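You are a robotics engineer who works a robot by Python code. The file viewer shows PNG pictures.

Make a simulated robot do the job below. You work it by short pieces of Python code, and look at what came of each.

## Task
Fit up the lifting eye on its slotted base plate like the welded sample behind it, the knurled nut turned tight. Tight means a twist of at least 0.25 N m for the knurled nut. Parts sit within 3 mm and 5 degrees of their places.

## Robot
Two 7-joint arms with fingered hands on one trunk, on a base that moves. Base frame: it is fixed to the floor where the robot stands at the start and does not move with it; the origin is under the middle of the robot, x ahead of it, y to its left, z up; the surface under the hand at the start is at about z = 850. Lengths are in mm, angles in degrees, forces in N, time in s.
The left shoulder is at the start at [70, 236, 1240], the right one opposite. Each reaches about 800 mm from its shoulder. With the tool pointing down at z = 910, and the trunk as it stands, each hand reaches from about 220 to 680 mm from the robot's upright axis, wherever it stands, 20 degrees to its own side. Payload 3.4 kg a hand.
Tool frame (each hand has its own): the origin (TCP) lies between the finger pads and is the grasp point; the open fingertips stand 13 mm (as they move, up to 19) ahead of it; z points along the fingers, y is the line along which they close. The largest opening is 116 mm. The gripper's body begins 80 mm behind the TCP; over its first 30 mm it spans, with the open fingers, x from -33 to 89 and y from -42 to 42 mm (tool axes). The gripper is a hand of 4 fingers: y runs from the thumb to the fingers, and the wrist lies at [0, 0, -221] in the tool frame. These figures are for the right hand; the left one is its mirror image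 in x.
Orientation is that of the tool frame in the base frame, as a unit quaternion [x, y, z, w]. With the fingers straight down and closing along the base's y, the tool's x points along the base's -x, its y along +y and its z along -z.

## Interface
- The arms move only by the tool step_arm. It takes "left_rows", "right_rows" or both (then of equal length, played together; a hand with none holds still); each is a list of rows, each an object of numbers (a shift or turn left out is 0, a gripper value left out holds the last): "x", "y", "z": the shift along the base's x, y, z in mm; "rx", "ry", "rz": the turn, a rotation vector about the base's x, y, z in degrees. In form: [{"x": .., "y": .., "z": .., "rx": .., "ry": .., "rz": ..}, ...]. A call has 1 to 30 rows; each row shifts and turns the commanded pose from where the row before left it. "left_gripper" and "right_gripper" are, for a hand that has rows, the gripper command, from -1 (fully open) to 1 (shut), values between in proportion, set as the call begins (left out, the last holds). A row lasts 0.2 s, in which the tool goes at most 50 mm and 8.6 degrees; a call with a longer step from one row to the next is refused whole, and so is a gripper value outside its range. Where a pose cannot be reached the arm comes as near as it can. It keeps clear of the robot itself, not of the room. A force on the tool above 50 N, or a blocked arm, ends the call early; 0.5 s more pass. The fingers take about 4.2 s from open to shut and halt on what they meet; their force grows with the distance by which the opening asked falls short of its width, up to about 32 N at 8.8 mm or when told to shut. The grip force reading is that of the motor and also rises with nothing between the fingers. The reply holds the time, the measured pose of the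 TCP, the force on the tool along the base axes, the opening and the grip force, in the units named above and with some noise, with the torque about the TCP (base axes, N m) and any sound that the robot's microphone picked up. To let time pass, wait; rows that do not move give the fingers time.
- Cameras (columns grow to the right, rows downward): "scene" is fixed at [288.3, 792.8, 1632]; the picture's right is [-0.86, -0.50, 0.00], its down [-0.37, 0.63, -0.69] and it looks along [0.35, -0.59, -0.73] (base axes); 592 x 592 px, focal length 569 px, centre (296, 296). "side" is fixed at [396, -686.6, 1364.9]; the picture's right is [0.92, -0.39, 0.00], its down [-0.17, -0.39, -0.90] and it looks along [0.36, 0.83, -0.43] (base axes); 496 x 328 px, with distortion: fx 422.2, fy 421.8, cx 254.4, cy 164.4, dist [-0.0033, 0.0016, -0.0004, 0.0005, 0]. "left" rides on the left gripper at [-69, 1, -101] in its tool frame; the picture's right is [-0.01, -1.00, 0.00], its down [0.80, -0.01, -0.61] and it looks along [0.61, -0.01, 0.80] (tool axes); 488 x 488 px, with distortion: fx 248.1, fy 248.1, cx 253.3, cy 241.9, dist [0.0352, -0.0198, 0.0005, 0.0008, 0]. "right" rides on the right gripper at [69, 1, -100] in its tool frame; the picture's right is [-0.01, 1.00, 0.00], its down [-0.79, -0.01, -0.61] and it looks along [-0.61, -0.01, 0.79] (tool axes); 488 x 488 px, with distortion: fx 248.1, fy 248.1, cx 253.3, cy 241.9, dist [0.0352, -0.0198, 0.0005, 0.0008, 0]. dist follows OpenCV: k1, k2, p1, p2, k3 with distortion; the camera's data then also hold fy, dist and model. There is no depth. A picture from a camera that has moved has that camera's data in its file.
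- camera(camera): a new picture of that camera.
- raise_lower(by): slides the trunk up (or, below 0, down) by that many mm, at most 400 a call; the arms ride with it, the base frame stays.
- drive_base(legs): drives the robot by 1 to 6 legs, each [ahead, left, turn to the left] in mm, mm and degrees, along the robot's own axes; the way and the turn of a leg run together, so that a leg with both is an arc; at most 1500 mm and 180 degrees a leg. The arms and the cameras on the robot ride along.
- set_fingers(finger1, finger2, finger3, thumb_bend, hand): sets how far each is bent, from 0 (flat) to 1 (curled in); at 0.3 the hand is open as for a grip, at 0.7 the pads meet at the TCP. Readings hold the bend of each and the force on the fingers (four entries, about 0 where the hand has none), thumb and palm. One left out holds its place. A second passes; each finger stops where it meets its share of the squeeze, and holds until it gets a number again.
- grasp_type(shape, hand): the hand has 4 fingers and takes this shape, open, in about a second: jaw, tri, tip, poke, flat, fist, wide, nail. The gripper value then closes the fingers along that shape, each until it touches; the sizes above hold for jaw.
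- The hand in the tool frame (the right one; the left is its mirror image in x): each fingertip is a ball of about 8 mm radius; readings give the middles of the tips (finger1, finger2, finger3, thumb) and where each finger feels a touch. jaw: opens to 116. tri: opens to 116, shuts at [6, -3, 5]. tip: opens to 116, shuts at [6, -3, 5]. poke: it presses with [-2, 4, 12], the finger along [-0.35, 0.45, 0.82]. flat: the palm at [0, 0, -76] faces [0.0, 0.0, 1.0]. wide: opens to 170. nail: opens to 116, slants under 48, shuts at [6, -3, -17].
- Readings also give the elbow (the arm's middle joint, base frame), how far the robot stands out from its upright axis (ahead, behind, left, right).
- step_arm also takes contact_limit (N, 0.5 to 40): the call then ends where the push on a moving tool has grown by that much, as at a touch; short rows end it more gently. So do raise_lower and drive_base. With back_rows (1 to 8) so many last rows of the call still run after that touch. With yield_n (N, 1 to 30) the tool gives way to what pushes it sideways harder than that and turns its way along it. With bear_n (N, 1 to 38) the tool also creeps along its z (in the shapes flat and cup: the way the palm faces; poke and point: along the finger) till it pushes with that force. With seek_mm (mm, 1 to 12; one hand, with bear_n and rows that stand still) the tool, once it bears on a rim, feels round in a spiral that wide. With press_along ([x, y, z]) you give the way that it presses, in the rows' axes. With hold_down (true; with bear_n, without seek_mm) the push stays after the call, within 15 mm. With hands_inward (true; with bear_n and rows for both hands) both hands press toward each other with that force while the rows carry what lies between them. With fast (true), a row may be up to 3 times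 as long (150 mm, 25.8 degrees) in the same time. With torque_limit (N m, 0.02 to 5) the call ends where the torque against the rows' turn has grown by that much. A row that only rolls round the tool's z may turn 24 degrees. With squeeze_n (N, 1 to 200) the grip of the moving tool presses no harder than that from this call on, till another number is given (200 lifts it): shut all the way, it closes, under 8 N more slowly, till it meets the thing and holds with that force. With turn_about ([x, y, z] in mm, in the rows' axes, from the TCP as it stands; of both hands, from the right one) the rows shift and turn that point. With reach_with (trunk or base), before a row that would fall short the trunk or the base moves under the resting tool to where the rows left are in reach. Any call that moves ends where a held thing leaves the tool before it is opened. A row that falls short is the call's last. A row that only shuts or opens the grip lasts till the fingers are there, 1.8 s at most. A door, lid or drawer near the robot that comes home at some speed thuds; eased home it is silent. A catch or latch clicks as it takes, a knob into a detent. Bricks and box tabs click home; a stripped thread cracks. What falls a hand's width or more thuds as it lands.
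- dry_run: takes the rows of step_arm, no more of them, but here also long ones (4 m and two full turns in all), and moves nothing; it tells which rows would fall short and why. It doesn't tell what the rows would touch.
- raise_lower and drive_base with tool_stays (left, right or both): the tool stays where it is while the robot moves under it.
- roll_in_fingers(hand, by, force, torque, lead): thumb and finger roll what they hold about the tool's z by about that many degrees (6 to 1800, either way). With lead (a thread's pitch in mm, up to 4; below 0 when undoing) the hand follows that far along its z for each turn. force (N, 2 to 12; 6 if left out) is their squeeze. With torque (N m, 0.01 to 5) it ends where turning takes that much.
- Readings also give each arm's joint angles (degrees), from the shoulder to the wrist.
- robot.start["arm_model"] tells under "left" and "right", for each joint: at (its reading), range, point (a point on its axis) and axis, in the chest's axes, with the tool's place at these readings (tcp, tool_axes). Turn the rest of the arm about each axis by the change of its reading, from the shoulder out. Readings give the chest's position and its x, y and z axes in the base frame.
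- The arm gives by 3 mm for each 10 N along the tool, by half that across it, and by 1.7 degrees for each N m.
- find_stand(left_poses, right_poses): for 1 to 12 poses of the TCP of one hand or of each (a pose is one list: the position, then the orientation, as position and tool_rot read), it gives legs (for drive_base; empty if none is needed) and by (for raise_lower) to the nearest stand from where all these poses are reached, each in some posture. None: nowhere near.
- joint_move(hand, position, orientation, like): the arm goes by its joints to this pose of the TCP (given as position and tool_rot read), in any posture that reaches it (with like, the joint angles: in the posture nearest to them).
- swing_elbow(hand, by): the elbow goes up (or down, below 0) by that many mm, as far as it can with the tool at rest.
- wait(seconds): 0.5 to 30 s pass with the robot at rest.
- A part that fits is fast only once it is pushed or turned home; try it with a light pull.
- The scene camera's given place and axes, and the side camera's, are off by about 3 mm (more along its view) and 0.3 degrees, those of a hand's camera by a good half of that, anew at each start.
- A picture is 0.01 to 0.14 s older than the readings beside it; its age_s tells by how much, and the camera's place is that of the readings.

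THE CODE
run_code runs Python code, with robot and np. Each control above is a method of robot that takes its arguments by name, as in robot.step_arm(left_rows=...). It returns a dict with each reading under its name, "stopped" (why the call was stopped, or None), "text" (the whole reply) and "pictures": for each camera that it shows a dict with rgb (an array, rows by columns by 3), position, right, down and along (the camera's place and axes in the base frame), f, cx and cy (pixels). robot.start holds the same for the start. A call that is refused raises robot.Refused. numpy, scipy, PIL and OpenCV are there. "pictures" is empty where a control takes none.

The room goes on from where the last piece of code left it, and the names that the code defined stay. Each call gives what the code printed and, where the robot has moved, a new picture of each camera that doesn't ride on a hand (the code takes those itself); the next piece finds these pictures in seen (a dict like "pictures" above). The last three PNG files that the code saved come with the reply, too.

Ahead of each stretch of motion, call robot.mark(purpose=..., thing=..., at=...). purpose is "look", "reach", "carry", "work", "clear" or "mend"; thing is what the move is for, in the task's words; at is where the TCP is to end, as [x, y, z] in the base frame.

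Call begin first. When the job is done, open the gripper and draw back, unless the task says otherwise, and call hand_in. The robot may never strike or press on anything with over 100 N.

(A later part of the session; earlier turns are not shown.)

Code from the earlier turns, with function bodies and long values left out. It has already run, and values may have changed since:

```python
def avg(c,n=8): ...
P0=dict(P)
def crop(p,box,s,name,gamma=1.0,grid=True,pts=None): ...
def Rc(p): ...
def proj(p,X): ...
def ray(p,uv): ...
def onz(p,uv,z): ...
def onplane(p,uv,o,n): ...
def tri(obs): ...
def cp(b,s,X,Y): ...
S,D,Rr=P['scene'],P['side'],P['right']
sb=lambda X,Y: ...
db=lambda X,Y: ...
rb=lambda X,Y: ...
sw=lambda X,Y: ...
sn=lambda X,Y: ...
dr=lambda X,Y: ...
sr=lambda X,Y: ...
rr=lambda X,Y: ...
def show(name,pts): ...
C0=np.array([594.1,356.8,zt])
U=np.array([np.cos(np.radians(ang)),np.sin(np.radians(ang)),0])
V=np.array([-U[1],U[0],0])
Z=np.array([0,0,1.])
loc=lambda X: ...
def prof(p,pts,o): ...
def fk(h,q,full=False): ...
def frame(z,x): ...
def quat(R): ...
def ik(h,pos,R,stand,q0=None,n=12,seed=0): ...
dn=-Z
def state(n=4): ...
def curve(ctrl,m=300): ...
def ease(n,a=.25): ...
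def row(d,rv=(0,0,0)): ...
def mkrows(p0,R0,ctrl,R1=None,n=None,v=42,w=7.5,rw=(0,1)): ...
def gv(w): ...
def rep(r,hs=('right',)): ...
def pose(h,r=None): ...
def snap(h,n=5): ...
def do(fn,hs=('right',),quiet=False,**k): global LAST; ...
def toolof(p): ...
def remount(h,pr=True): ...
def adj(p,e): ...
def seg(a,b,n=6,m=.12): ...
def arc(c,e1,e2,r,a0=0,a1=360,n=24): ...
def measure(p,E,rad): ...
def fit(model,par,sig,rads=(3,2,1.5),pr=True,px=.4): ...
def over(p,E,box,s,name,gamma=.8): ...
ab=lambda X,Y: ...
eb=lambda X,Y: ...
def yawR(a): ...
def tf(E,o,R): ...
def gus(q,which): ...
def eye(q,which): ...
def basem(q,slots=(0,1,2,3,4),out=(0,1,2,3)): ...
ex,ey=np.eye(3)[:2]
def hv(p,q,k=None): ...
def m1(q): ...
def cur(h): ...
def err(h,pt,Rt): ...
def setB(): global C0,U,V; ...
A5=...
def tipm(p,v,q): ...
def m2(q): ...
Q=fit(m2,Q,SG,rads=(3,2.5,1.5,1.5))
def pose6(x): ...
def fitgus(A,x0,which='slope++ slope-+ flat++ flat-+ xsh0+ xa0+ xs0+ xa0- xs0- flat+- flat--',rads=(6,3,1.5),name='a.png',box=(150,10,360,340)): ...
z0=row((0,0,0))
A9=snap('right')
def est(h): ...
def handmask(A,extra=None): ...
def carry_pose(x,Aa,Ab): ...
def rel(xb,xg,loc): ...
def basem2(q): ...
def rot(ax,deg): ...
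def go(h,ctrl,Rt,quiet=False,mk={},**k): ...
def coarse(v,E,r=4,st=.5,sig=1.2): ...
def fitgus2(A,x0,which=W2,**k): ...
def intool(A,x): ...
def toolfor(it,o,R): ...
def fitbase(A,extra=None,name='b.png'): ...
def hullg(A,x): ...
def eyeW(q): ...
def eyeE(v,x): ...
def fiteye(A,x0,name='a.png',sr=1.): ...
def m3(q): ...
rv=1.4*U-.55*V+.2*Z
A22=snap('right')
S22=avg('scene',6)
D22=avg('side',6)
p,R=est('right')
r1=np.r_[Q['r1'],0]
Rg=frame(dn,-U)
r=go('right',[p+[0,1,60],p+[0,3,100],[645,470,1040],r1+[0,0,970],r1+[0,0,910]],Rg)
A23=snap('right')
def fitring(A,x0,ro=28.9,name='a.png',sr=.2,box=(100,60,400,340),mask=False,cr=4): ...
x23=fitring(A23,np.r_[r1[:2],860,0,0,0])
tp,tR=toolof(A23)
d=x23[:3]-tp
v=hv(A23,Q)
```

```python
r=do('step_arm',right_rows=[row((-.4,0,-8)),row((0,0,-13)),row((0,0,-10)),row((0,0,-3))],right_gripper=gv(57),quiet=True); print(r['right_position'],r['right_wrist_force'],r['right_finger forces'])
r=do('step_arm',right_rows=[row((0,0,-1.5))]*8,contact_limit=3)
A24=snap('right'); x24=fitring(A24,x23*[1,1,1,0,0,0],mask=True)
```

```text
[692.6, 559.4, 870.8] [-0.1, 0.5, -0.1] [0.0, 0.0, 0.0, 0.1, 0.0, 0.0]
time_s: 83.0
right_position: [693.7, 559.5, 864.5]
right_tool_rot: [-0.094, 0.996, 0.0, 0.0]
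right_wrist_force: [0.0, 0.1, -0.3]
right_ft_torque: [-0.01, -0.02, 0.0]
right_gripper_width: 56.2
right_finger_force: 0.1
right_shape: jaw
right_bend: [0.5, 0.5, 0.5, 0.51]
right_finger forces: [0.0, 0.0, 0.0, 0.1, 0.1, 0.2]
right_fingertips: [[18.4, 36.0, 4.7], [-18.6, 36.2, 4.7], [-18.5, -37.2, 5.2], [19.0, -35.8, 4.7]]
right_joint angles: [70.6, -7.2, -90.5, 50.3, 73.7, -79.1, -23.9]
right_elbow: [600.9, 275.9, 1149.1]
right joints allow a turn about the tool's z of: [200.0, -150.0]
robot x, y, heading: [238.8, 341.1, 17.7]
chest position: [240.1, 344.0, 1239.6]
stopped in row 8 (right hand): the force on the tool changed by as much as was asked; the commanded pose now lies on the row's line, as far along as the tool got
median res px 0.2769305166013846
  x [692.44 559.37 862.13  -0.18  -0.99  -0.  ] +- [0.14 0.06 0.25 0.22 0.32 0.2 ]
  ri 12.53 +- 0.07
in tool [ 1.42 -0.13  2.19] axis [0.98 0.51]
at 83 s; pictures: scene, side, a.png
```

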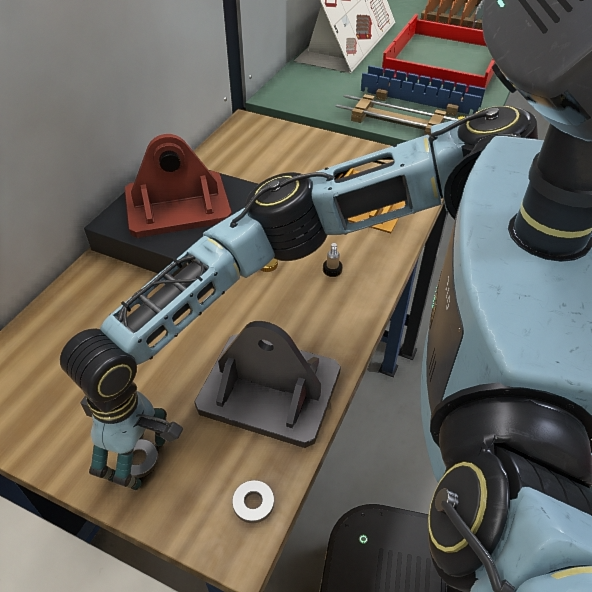

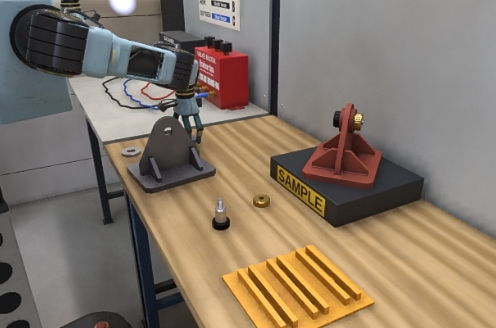

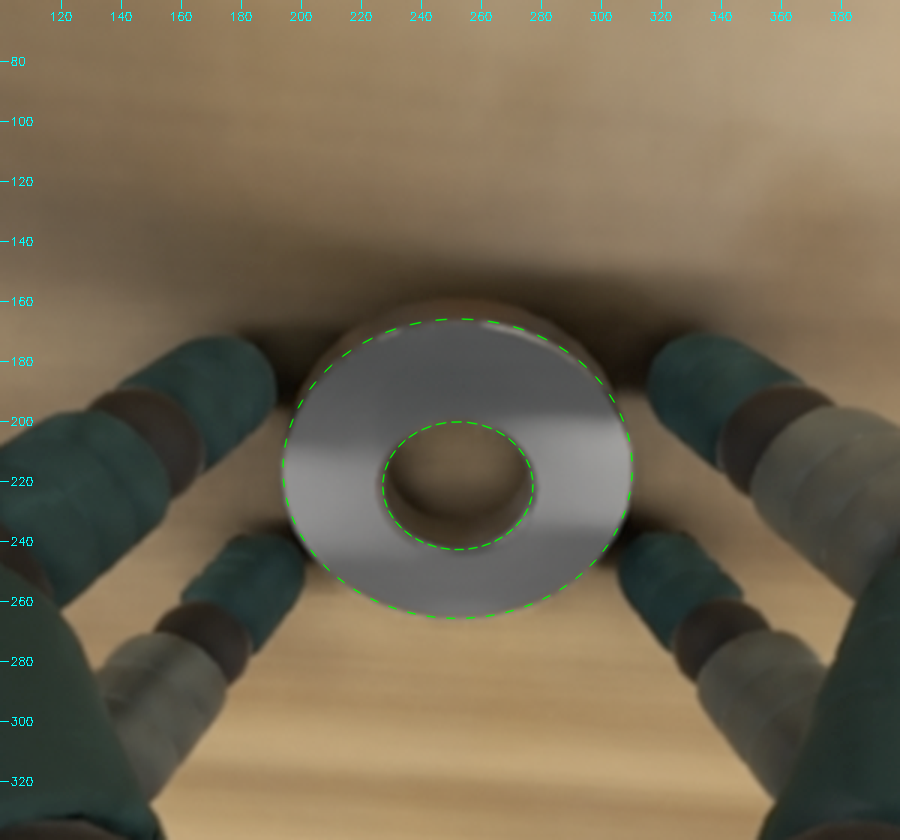

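```python
v=hv(A24,Q); print(onplane(v,(253,158.8),x24[:3]-28.9*U,U)-x24[:3], onplane(v,(253,232),x24[:3]+12.6*U,U)-x24[:3])
r=do('step_arm',right_rows=[z0]*6,right_gripper=1,squeeze_n=14,bear_n=2)
assert r['right_gripper_width']>30
r=do('step_arm',right_rows=[row((0,0,4)),row((0,0,8)),row((0,0,8))])
A25=snap('right'); x25=fitring(A25,carry_pose(x24,A24,A25),mask=True,sr=2)
```

```text
[-28.51  -4.77  -9.25] [12.31  2.7  -9.74]
time_s: 85.1
right_position: [694.4, 560.8, 862.9]
right_tool_rot: [-0.094, 0.996, 0.001, 0.001]
right_wrist_force: [1.2, 0.5, 2.8]
right_mean force: [0.73, -0.02, 2.1]
right_ft_torque: [0.0, -0.03, 0.01]
right_gripper_width: 40.4
right_finger_force: 13.7
right_shape: jaw
right_bend: [0.57, 0.56, 0.57, 0.56]
right_finger forces: [12.8, 13.5, 13.5, 0.0, 12.3, 0.0]
right_fingertips: [[18.9, 28.3, 3.8], [-19.5, 27.4, 3.6], [-18.7, -27.7, 4.0], [18.7, -27.2, 3.7]]
right_touch: [[15.5, 23.3, 5.1], [-16.2, 25.0, 5.1], [-16.3, -23.8, 6.1], [17.2, -22.6, 3.2]]
right_joint angles: [70.5, -7.0, -90.5, 50.7, 73.6, -79.0, -23.6]
right_elbow: [600.9, 275.9, 1149.1]
right joints allow a turn about the tool's z of: [200.0, -140.0]
robot x, y, heading: [238.8, 341.1, 17.7]
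chest position: [240.0, 343.9, 1239.7]
time_s: 86.2
right_position: [693.5, 560.2, 883.0]
right_tool_rot: [-0.094, 0.996, 0.001, 0.0]
right_wrist_force: [-0.7, -0.7, -2.2]
right_ft_torque: [-0.01, 0.02, -0.01]
right_gripper_width: 40.3
right_finger_force: 13.9
right_shape: jaw
right_bend: [0.57, 0.56, 0.57, 0.56]
right_finger forces: [12.0, 12.6, 11.5, 0.0, 12.3, 0.0]
right_fingertips: [[18.9, 28.3, 3.8], [-19.5, 27.4, 3.6], [-18.7, -27.7, 4.0], [18.7, -27.2, 3.7]]
right_touch: [[16.2, 22.7, 4.3], [-16.3, 23.4, 3.9], [-15.9, -22.4, 4.1], [17.4, -23.0, 4.4]]
right_joint angles: [72.1, -5.7, -89.2, 53.6, 74.1, -81.3, -22.5]
right_elbow: [605.8, 270.2, 1156.5]
right joints allow a turn about the tool's z of: [200.0, -150.0]
robot x, y, heading: [238.7, 341.1, 17.7]
chest position: [240.2, 344.0, 1239.6]
median res px 0.08142892494061041
  x [692.67 560.24 880.3   -0.27  -0.6    0.01] +- [0.15 0.06 0.25 0.39 0.3  2.  ]
  ri 12.37 +- 0.05
in tool [1.   0.39 1.82] axis [0.58 0.5 ]
at 86 s; pictures: scene, side, a.png
```

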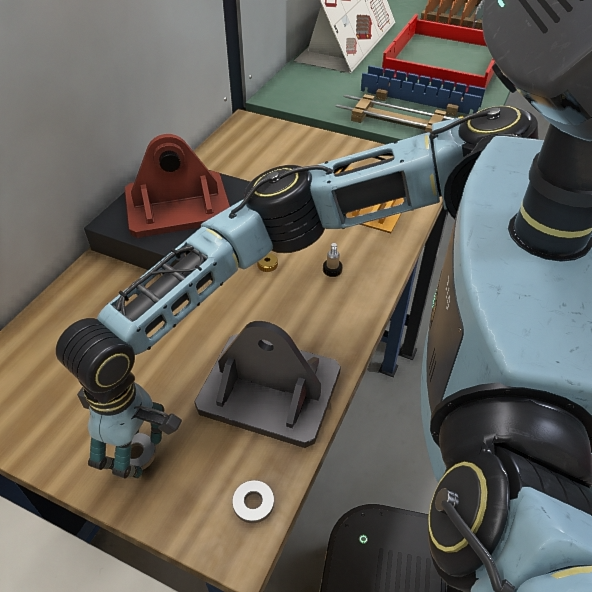

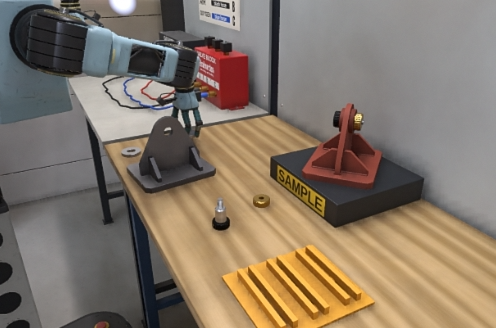

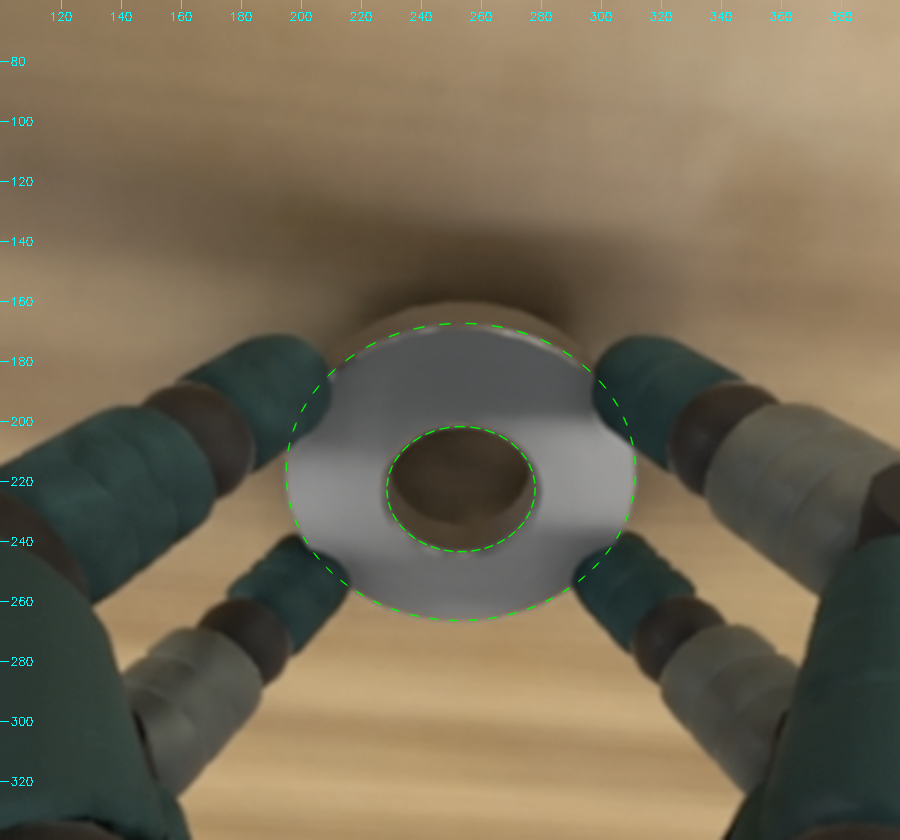

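```python
crop(A9,(175,285,255,380),10,'a.png',.55); crop(A5,(190,275,245,340),14,'b.png',.7)
print(tri([(adj(S,Q['eS']),sn(861,124)),(adj(D,Q['eD']),dr(120,111)),(hv(P0['right'],Q,'n0'),rb(118,493)),(hv(A5,Q,'n5'),(211.7,329.6))]))
crop(A22,(0,220,60,300),10,'c.png',.7)
```

```text
(array([631.5 ,  56.76, 920.15]), [array([0.1, 0.3]), array([0.2, 0.4]), array([0.5, 0.1]), array([-0.2,  1. ])])
at 86 s; pictures: a.png, b.png, c.png
```

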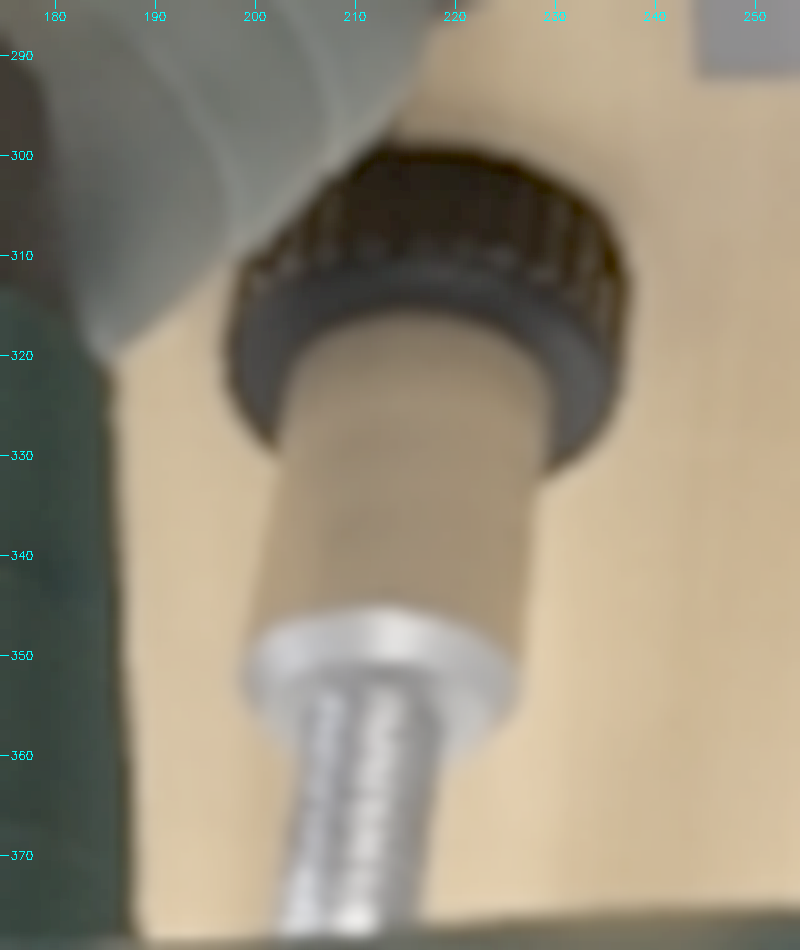

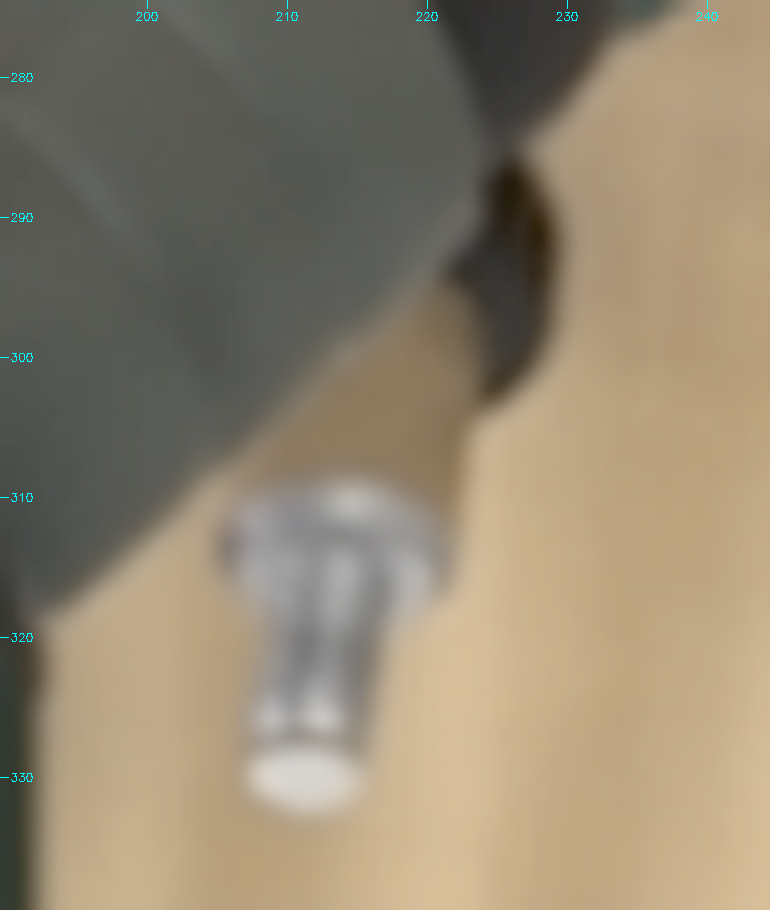

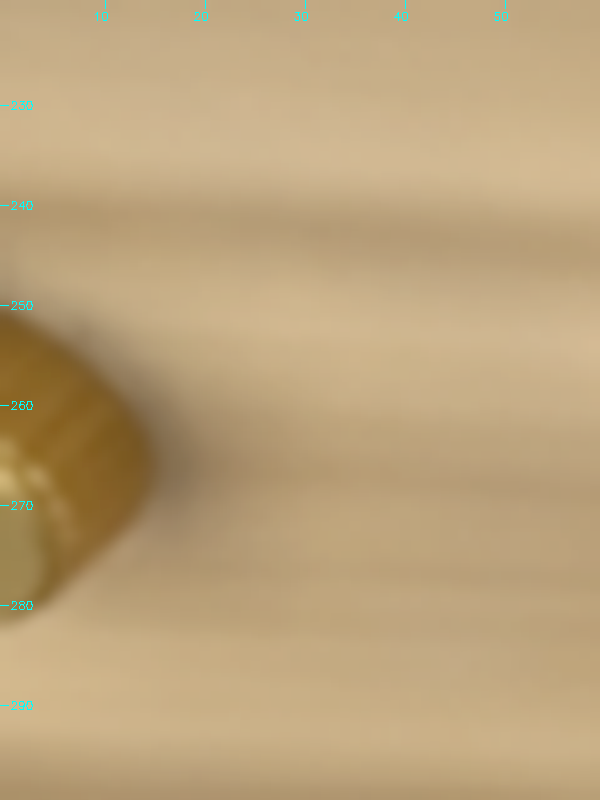

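```python
pin=np.array([631.5,56.7,0]); v=hv(A9,Q); n=pin-v['position'];n[2]=0;n/=np.linalg.norm(n); t=np.array([n[1],-n[0],0])
for nm,uv,r_ in [('bottom',(218,299),18),('head top edge',(217,311),18),('shank base',(216.3,315.6),12),('shank top',(213.3,345.2),12),('thread base',(212.5,351.5),6)]:
    print(nm,onplane(v,uv,pin-r_*n,n))
for a_,b_ in [((197,320),(237,321)),((202.8,324),(229.6,325)),((198.6,352),(226.8,353)),((203.3,370),(217.3,371))]: print((onplane(v,a_,pin,n)-pin)@t,(onplane(v,b_,pin,n)-pin)@t,onplane(v,a_,pin,n)[2])
p,R=est('right'); Rg=frame(dn,-U)
robot.mark(purpose='carry',thing='first ring onto the pin',at=[631.5,56.7,878])
r=go('right',[p+[8,-10,45],[722,380,975],[665,160,965],pin+[2,10,958],pin+[0,0,941]],Rg,mk=dict(v=38))
A26=snap('right'); crop(A26,(170,100,340,280),6,'a.png',.7,pts=[proj(hv(A26,Q),arc(pin+[0,0,z_],ex,ey,r_,0,359.9,40)[:,:3]) for z_,r_ in[(919,5.5),(866,19)]])
crop(avg('side',5),(195,150,250,235),10,'b.png',.7)
```

```text
bottom [629.99  74.72 853.76]
head top edge [630.68  74.71 867.19]
shank base [630.53  68.72 867.77]
shank top [631.6   68.7  896.08]
thread base [631.59  62.7  898.15]
18.363081673196426 -19.127517326022872 866.1833593275137
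12.384480432444091 -12.39471808933761 869.7543853907954
11.424184668183507 -12.205054109048449 896.4114027565199
5.152546684150492 -5.965547817489493 910.5887924252642
time_s: 91.5
right_position: [630.9, 56.0, 942.0]
right_tool_rot: [-0.094, 0.996, 0.002, -0.001]
right_wrist_force: [-0.1, 0.0, -2.2]
right_ft_torque: [0.02, 0.02, 0.01]
right_gripper_width: 40.0
right_finger_force: 13.4
right_shape: jaw
right_bend: [0.57, 0.56, 0.57, 0.56]
right_finger forces: [12.2, 12.9, 12.2, 0.0, 13.0, 0.1]
right_fingertips: [[18.9, 28.3, 3.8], [-19.5, 27.4, 3.6], [-18.7, -27.7, 4.0], [18.7, -27.2, 3.7]]
right_touch: [[15.2, 22.7, 4.0], [-15.4, 22.3, 3.5], [-16.4, -22.3, 4.1], [15.8, -23.3, 4.2]]
right_joint angles: [66.6, 107.3, -86.5, 134.7, 81.5, -71.7, -54.0]
right_elbow: [413.7, -132.8, 1259.7]
right joints allow a turn about the tool's z of: [220.0, -110.0]
robot x, y, heading: [238.8, 341.1, 17.7]
chest position: [240.9, 340.6, 1238.7]
rows 20 est [631.05  57.02 941.42] err [-0.45  0.32  0.42] [0.2  0.14 0.05] None
at 92 s; pictures: scene, side, a.png, b.png
```

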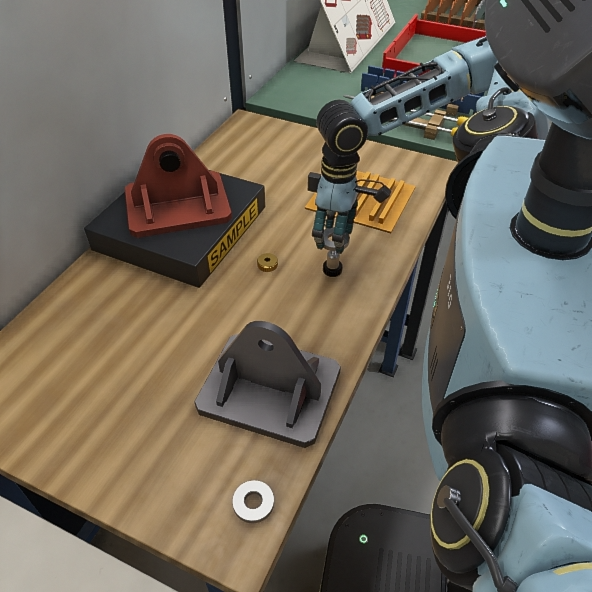

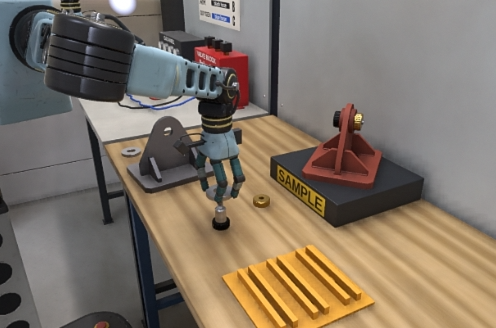

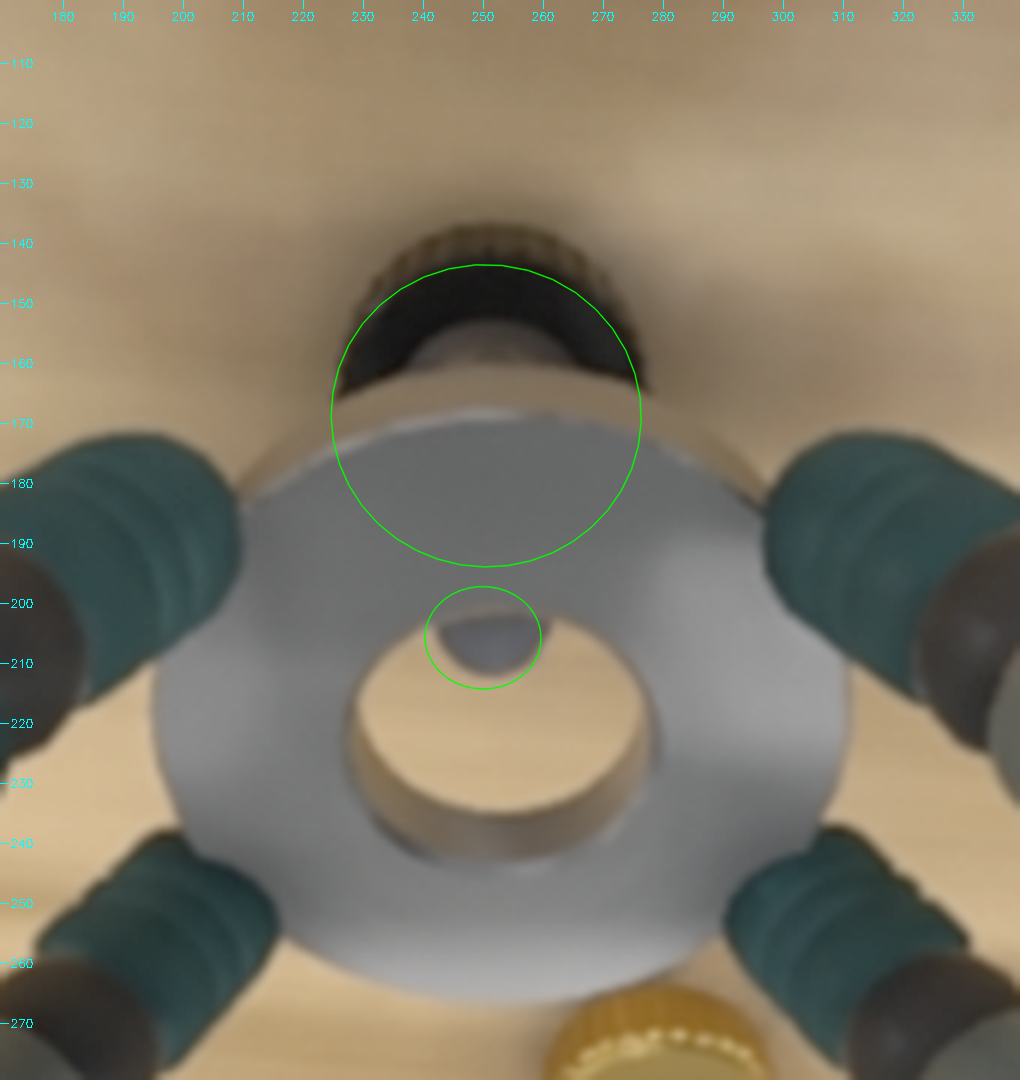

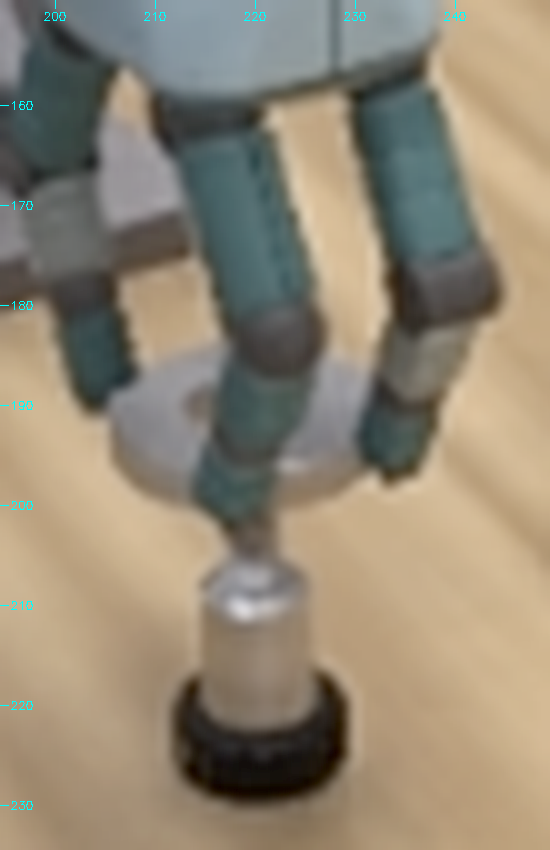

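```python
v=hv(A26,Q); tp,tR=toolof(A26)
x26=fitring(A26,carry_pose(x25,A25,A26),mask=True,sr=2)
a_=onz(v,(251.7,212.2),918)-5*U; b_=onz(v,(251.4,152.2),865.7)+12*U; c_=onz(v,(251.4,136.5),852.5)+18.7*U
for w_ in(a_,b_,c_): print((w_-tp)@U,(w_-tp)@V)
print((x26[:3]-tp)@U,(x26[:3]-tp)@V)
d=(a_+b_+c_)/3-(tp-.4*U+.35*V); d[2]=0; print(d)
assert np.linalg.norm(d)<2.5
r=do('step_arm',right_rows=[row(d-5*Z),row(-11*Z),row(-9*Z)],quiet=True); print(r['right_position'],r['right_wrist_force'])
r=do('step_arm',right_rows=[row(-3*Z)]*4+[row(-4.5*Z)]*5+[row(-2*Z)]*5,contact_limit=4)
A27=snap('right'); crop(A27,(170,130,340,340),5,'a.png',.7); crop(avg('side',5),(195,175,250,240),12,'b.png',.7)
```

```text
median res px 0.23419786561294975
  x [631.23  58.12 938.57  -0.23  -0.1   -0.04] +- [0.18 0.08 0.31 0.47 0.39 2.  ]
  ri 13.07 +- 0.07
in tool [-0.06  0.07  2.26] axis [0.16 0.46]
-0.2814332404393968 -0.4543034981737683
-1.0324207289316494 -0.5961294675367664
-1.3442931459457483 -0.5615483105337302
0.05851408752892405 0.0752003561954901
[-0.31 -0.96  0.  ]
[631.1, 55.3, 916.0] [0.2, -0.8, -1.1]
time_s: 95.8
right_position: [632.2, 55.9, 880.3]
right_tool_rot: [-0.094, 0.996, 0.002, -0.001]
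right_wrist_force: [0.2, 0.6, -1.0]
right_ft_torque: [-0.02, 0.03, -0.01]
right_gripper_width: 40.0
right_finger_force: 13.9
right_shape: jaw
right_bend: [0.57, 0.56, 0.57, 0.56]
right_finger forces: [12.5, 13.0, 12.4, 0.0, 13.2, 0.0]
right_fingertips: [[18.9, 26.9, 4.2], [-19.5, 27.4, 3.6], [-18.7, -27.7, 4.0], [18.7, -27.2, 3.7]]
right_touch: [[15.4, 22.7, 3.8], [-15.8, 22.5, 3.7], [-15.9, -23.1, 3.8], [16.1, -22.5, 4.8]]
right_joint angles: [60.2, 101.4, -92.6, 129.4, 73.2, -62.0, -50.9]
right_elbow: [444.0, -131.9, 1247.2]
right joints allow a turn about the tool's z of: [220.0, -120.0]
robot x, y, heading: [238.8, 341.1, 17.7]
chest position: [240.8, 340.7, 1238.7]
stopped in row 13 (right hand): the force on the tool changed by as much as was asked; the commanded pose now lies on the row's line, as far along as the tool got
at 96 s; pictures: scene, side, a.png, b.png
```

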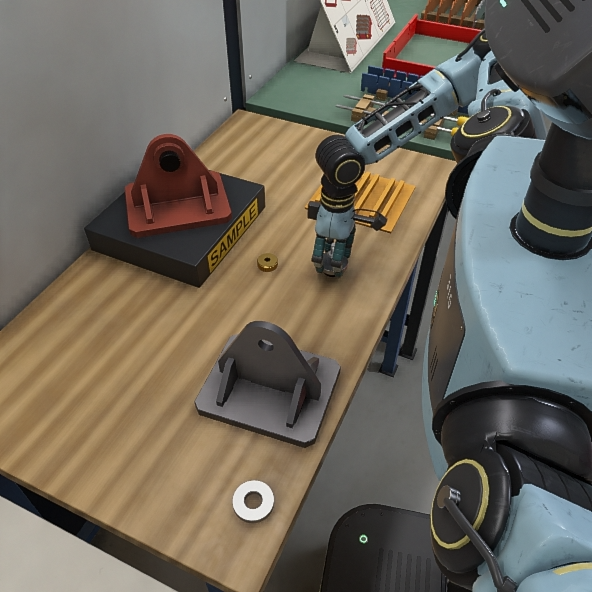

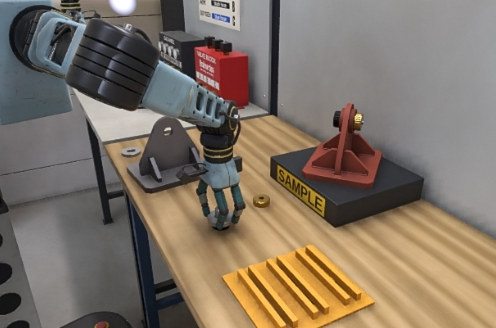

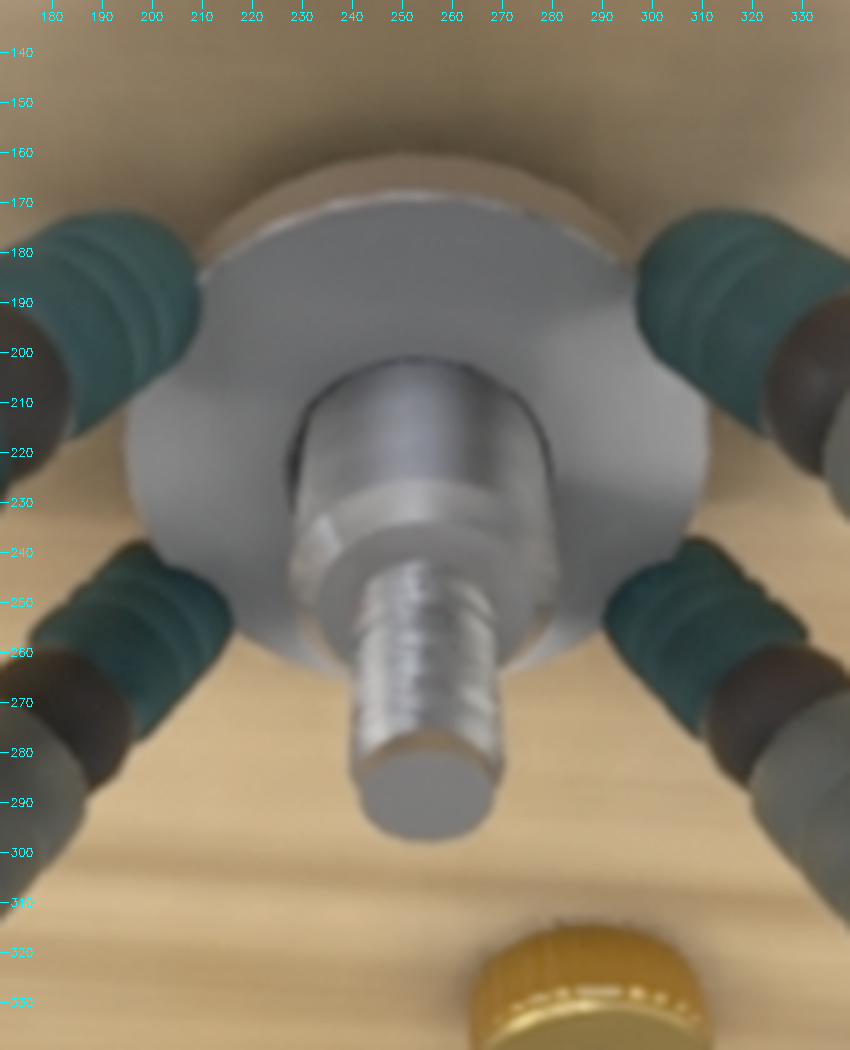

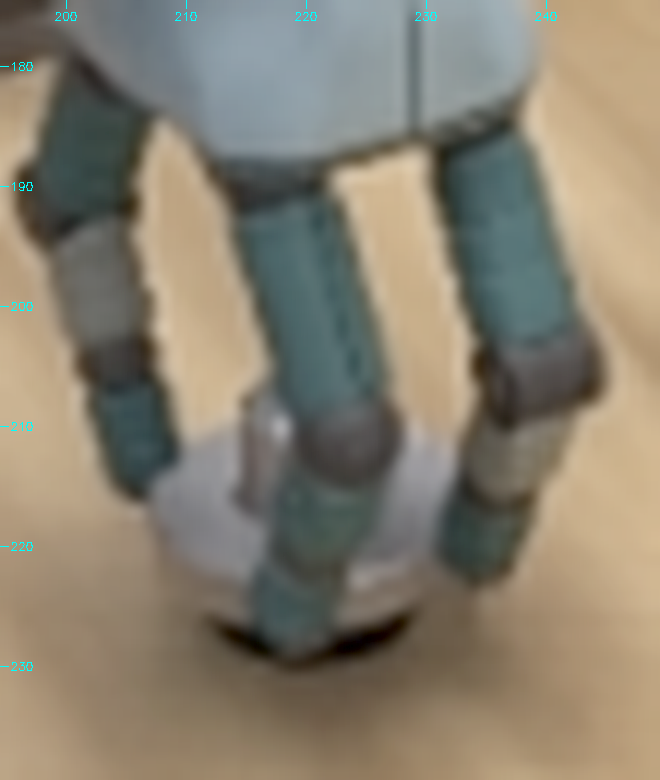

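```python
v=hv(A27,Q); tp,tR=toolof(A27); x27=fitring(A27,carry_pose(x26,A26,A27),mask=True,sr=1)
ax=x27[:3]
for nm,uv,r_ in [('chamfer start',(254,225),-12),('chamfer end',(254,233.7),-9),('thread base',(254,241.5),-5.7),('tip near',(255,279.5),-5),('tip far',(255.2,298),5)]:
    print(nm,tR.T@(onplane(v,uv,ax+r_*U,U)-tp))
robot.mark(purpose='reach',thing='pin with the first ring on it',at=(tp+19*U+12*Z).tolist())
r=do('step_arm',right_rows=[z0]*2,right_gripper=gv(52),quiet=True); print(r['right_gripper_width'],r['right_finger forces'])
assert r['right_gripper_width']>47
r=do('step_arm',right_rows=[row(7*Z),row(6*Z+1*U),row(1.5*Z+9*U),row(-1*Z+7*U),row(-1*Z+2*U)])
A28=snap('right'); x28=fitring(A28,x27*[1,1,1,0,0,0],mask=True)
```

```text
median res px 0.06631233210143705
  x [629.28  56.35 878.31  -0.2   -0.7   -0.05] +- [0.16 0.06 0.26 0.4  0.37 1.  ]
  ri 13.14 +- 0.06
in tool [1.01 0.31 1.54] axis [0.75 0.43]
chamfer start [ 13.05   0.84 -17.34]
chamfer end [ 10.05   0.82 -19.31]
thread base [  6.75   0.8  -20.3 ]
tip near [  6.09   1.11 -41.39]
tip far [ -3.91   1.14 -41.3 ]
50.8 [0.1, 0.1, 0.0, 0.1, 0.1, 0.0]
time_s: 98.4
right_position: [650.6, 59.1, 890.9]
right_tool_rot: [-0.094, 0.996, 0.002, -0.001]
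right_wrist_force: [0.2, -0.9, 0.0]
right_ft_torque: [0.01, 0.02, -0.04]
right_gripper_width: 51.7
right_finger_force: 0.1
right_shape: jaw
right_bend: [0.52, 0.52, 0.52, 0.52]
right_finger forces: [0.1, 0.1, 0.1, 0.0, 0.0, 0.0]
right_fingertips: [[19.4, 34.5, 3.6], [-19.3, 33.8, 4.3], [-18.5, -34.2, 4.1], [19.0, -34.4, 4.2]]
right_joint angles: [61.5, 99.3, -89.6, 127.1, 76.2, -65.1, -52.1]
right_elbow: [447.3, -128.4, 1248.1]
right joints allow a turn about the tool's z of: [220.0, -120.0]
robot x, y, heading: [238.8, 341.1, 17.7]
chest position: [240.7, 340.7, 1238.8]
median res px 0.3087618557833783
  x [630.87  55.12 876.94   0.12   0.12  -0.  ] +- [0.11 0.06 0.21 0.21 0.22 0.2 ]
  ri 13.14 +- 0.08
in tool [19.91 -0.56 13.92] axis [0.03 0.03]
at 98 s; pictures: scene, side, a.png
```

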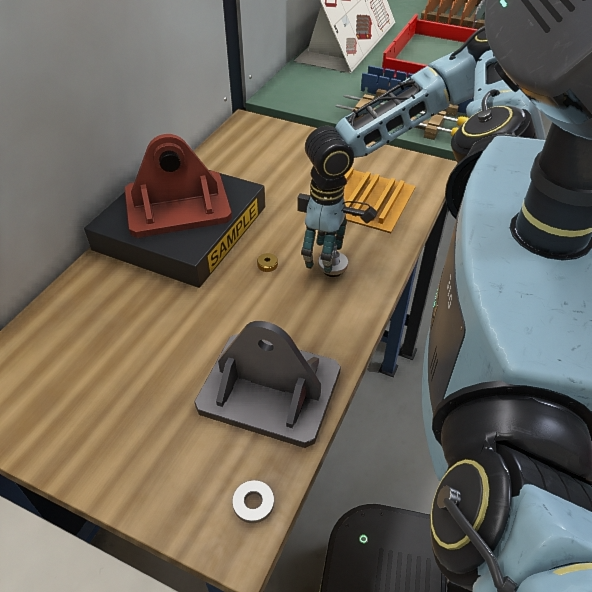

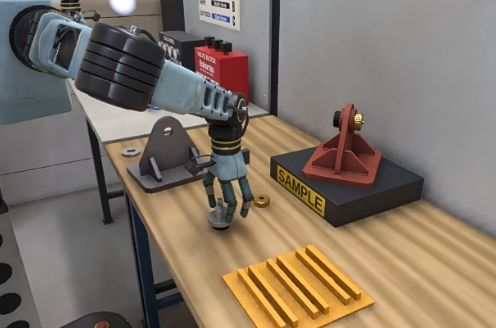

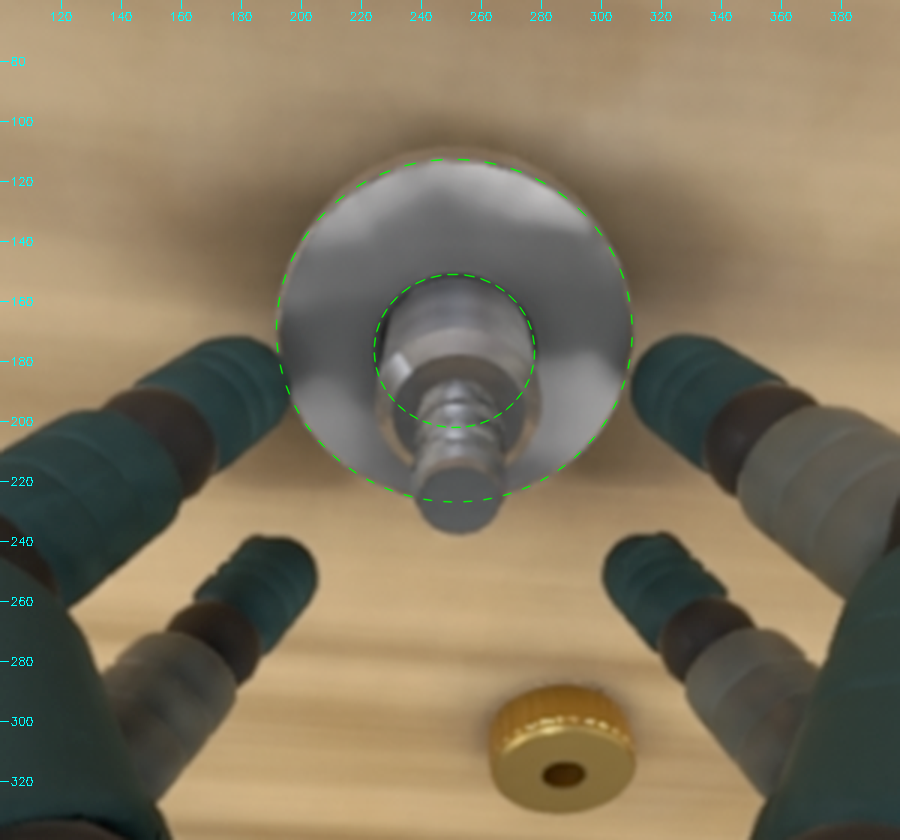

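```python
r=do('step_arm',right_rows=[row(-.3*V)]+[z0]*8,right_gripper=1,squeeze_n=20)
A29=snap('right'); crop(A29,(130,80,380,340),4,'a.png',.8)
f=r['right_finger forces']
if f[0]>8 and f[4]>8:
    robot.mark(purpose='carry',thing='pin with the first ring, to the left hand',at=[700,560,1040])
    r=do('step_arm',right_rows=[row((0,0,3)),row((0,0,6)),row((0,0,5))])
    A30=snap('right'); x30=fitring(A30,carry_pose(x28,A28,A30),mask=True,sr=2,name='b.png')
```

```text
time_s: 102.6
right_position: [650.0, 59.3, 890.0]
right_tool_rot: [-0.094, 0.996, 0.003, 0.0]
right_wrist_force: [-0.1, 0.5, 0.2]
right_mean force: [-0.39, 0.4, 0.11]
right_ft_torque: [0.04, -0.05, -0.04]
right_gripper_width: 14.2
right_finger_force: 20.2
right_shape: jaw
right_bend: [0.64, 0.72, 0.71, 0.63]
right_finger forces: [18.3, 0.0, 0.0, 0.0, 17.6, 0.0]
right_fingertips: [[18.9, 16.7, 3.6], [-18.9, 2.7, 2.1], [-18.8, -7.8, 2.9], [18.8, -15.8, 3.6]]
right_touch: [[18.8, 11.9, 3.8], -, -, [18.3, -11.3, 4.2]]
right_joint angles: [61.4, 99.3, -89.7, 127.0, 76.1, -64.9, -52.2]
right_elbow: [447.3, -128.4, 1248.1]
right joints allow a turn about the tool's z of: [220.0, -120.0]
robot x, y, heading: [238.8, 341.1, 17.7]
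chest position: [240.9, 340.7, 1238.7]
time_s: 103.7
right_position: [650.3, 59.4, 905.3]
right_tool_rot: [-0.094, 0.996, 0.003, 0.001]
right_wrist_force: [-0.2, 0.4, -5.2]
right_ft_torque: [-0.01, -0.08, 0.02]
right_gripper_width: 14.2
right_finger_force: 19.9
right_shape: jaw
right_bend: [0.64, 0.72, 0.71, 0.63]
right_finger forces: [17.6, 0.0, 0.1, 0.1, 17.5, 0.1]
right_fingertips: [[18.9, 16.7, 3.6], [-18.9, 2.7, 2.1], [-18.8, -7.8, 2.9], [18.8, -15.8, 3.6]]
right_touch: [[19.4, 12.3, 3.3], -, -, [17.6, -11.6, 3.9]]
right_joint angles: [62.3, 100.9, -88.0, 128.6, 77.8, -67.0, -52.7]
right_elbow: [441.8, -128.2, 1250.9]
right joints allow a turn about the tool's z of: [220.0, -120.0]
robot x, y, heading: [238.8, 341.1, 17.7]
chest position: [241.2, 340.4, 1238.7]
median res px 0.06148400851702988
  x [631.14  57.6  892.64  -0.4   -0.07   0.09] +- [0.1  0.06 0.33 0.55 0.57 2.  ]
  ri 13.56 +- 0.08
in tool [19.48 -0.08 14.02] axis [-0.    0.58]
at 104 s; pictures: scene, side, a.png, b.png
```

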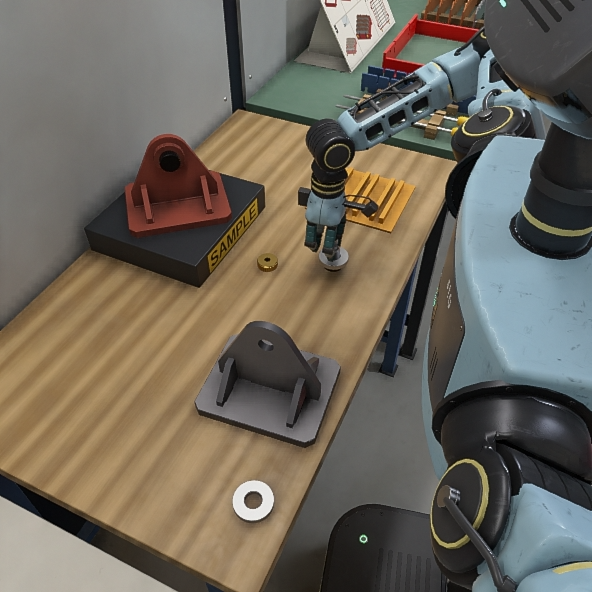

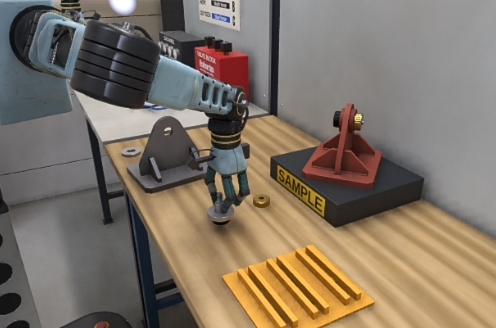

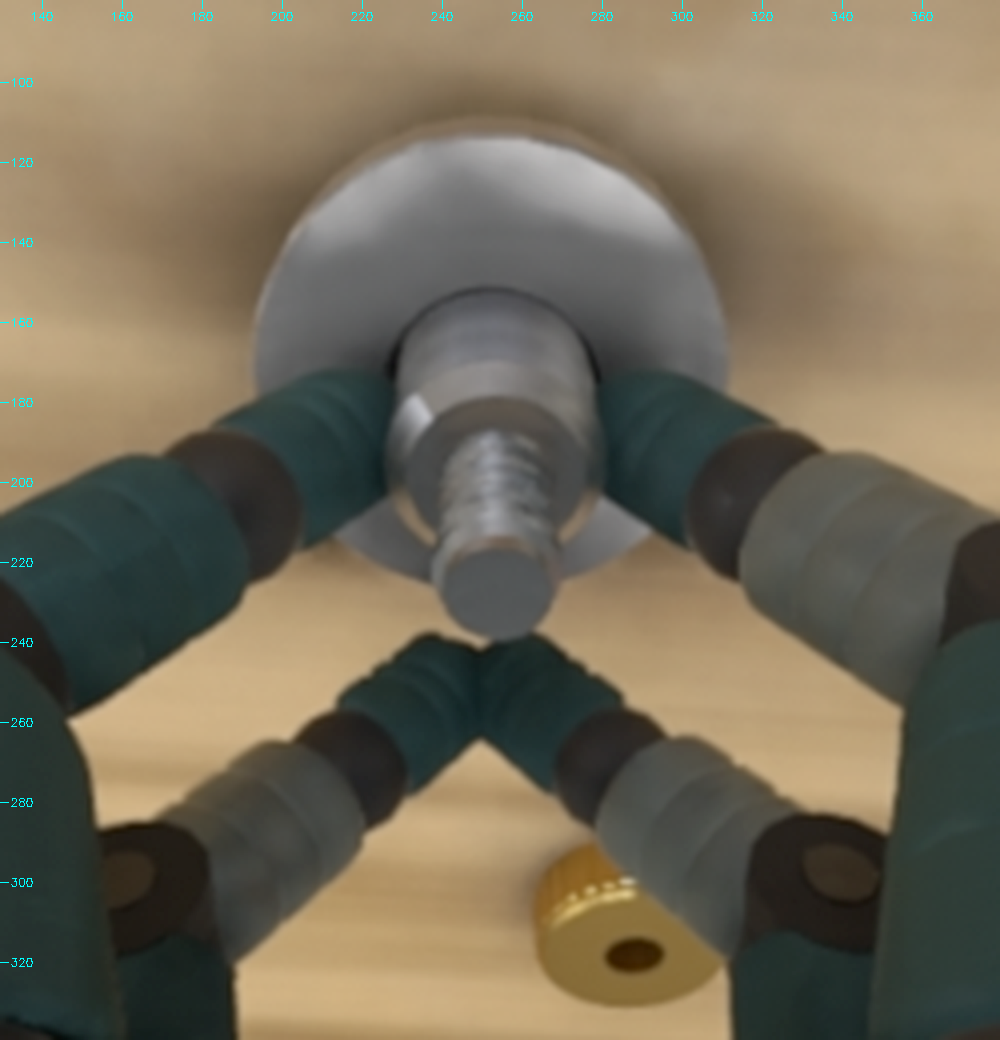

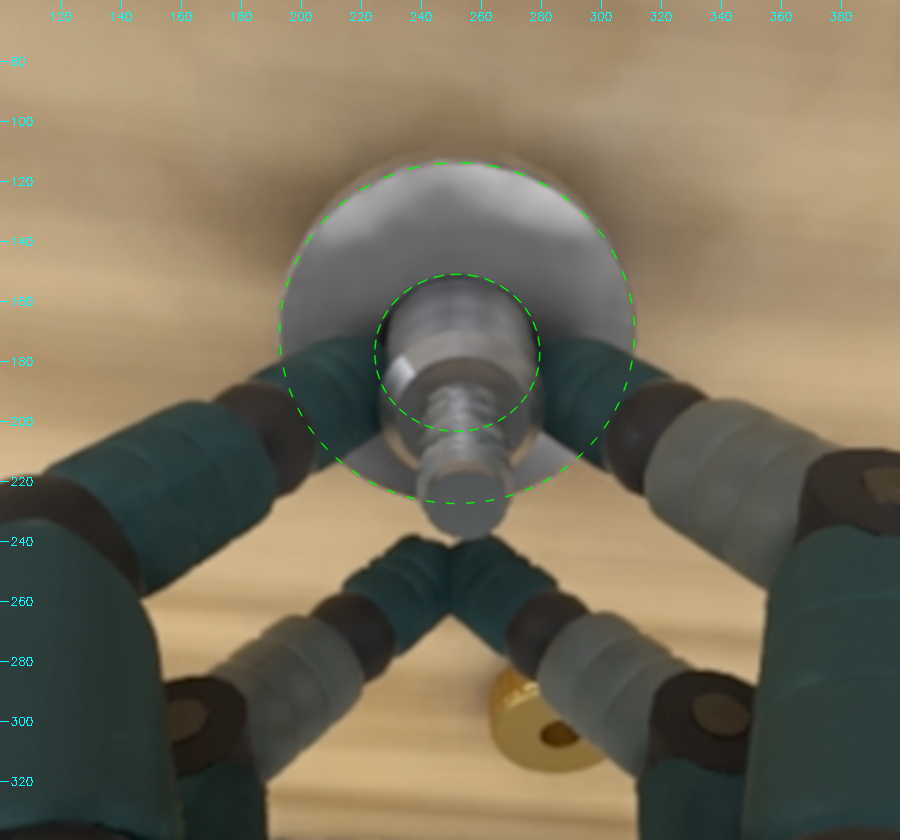

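```python
W=lambda u,v,z:np.r_[(C0+u*U+v*V)[:2],z]
pr,Rr0=est('right'); pl,Rl0=est('left'); print(pl)
def plan_ho(al,z):
    zr=V*np.cos(np.radians(al))-Z*np.sin(np.radians(al)); Rr1=frame(zr,-U); tr_=W(145,130,z)
    Rl1=frame(-zr,-U); tl=tr_-19*U+(38+45)*zr
    rr_=mkrows(pr,Rr0,[pr+[5,5,50],W(150,-130,z-25),tr_],Rr1,n=24,rw=(.12,1))
    rl_=mkrows(pl,Rl0,[tl+130*V-20*U+50*Z,tl],Rl1,n=24,rw=(0,1))
    return rr_,rl_,tr_,Rr1,tl,Rl1,zr
for al,z in [(10,1010),(15,1035),(22,1065),(30,1100)]:
    a=plan_ho(al,z); print(al,'left wrist',a[4]+221*a[6]); print(robot.dry_run(right_rows=a[0],left_rows=a[1])['text'])
```

```text
[ 416.97  869.46 1091.68]
10 left wrist [635.5  801.95 957.21]
every row is in reach
left fingertips at the last pose, as now bent (base frame): [[698.0, 576.0, 932.0], [661.0, 568.0, 932.0], [656.0, 591.0, 1062.0], [694.0, 598.0, 1062.0]]
right fingertips at the last pose, as now bent (base frame): [[690.0, 513.0, 1025.0], [728.0, 517.0, 1012.0], [728.0, 515.0, 1002.0], [691.0, 507.0, 993.0]]
15 left wrist [636.57 796.31 956.32]
every row is in reach
left fingertips at the last pose, as now bent (base frame): [[699.0, 569.0, 952.0], [662.0, 561.0, 952.0], [655.0, 595.0, 1079.0], [693.0, 602.0, 1079.0]]
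right fingertips at the last pose, as now bent (base frame): [[690.0, 515.0, 1050.0], [728.0, 517.0, 1037.0], [729.0, 515.0, 1027.0], [692.0, 506.0, 1018.0]]
22 left wrist [638.77 784.74 951.12]
every row is in reach
left fingertips at the last pose, as now bent (base frame): [[701.0, 558.0, 975.0], [664.0, 551.0, 975.0], [655.0, 600.0, 1097.0], [692.0, 607.0, 1097.0]]
right fingertips at the last pose, as now bent (base frame): [[690.0, 516.0, 1079.0], [728.0, 517.0, 1066.0], [729.0, 513.0, 1057.0], [692.0, 504.0, 1048.0]]
30 left wrist [642.23 766.47 948.  ]
every row is in reach
left fingertips at the last pose, as now bent (base frame): [[704.0, 545.0, 1004.0], [667.0, 538.0, 1004.0], [654.0, 603.0, 1119.0], [691.0, 610.0, 1119.0]]
right fingertips at the last pose, as now bent (base frame): [[689.0, 518.0, 1112.0], [728.0, 517.0, 1100.0], [729.0, 512.0, 1092.0], [692.0, 502.0, 1084.0]]
at 104 s; pictures: scene, side
```

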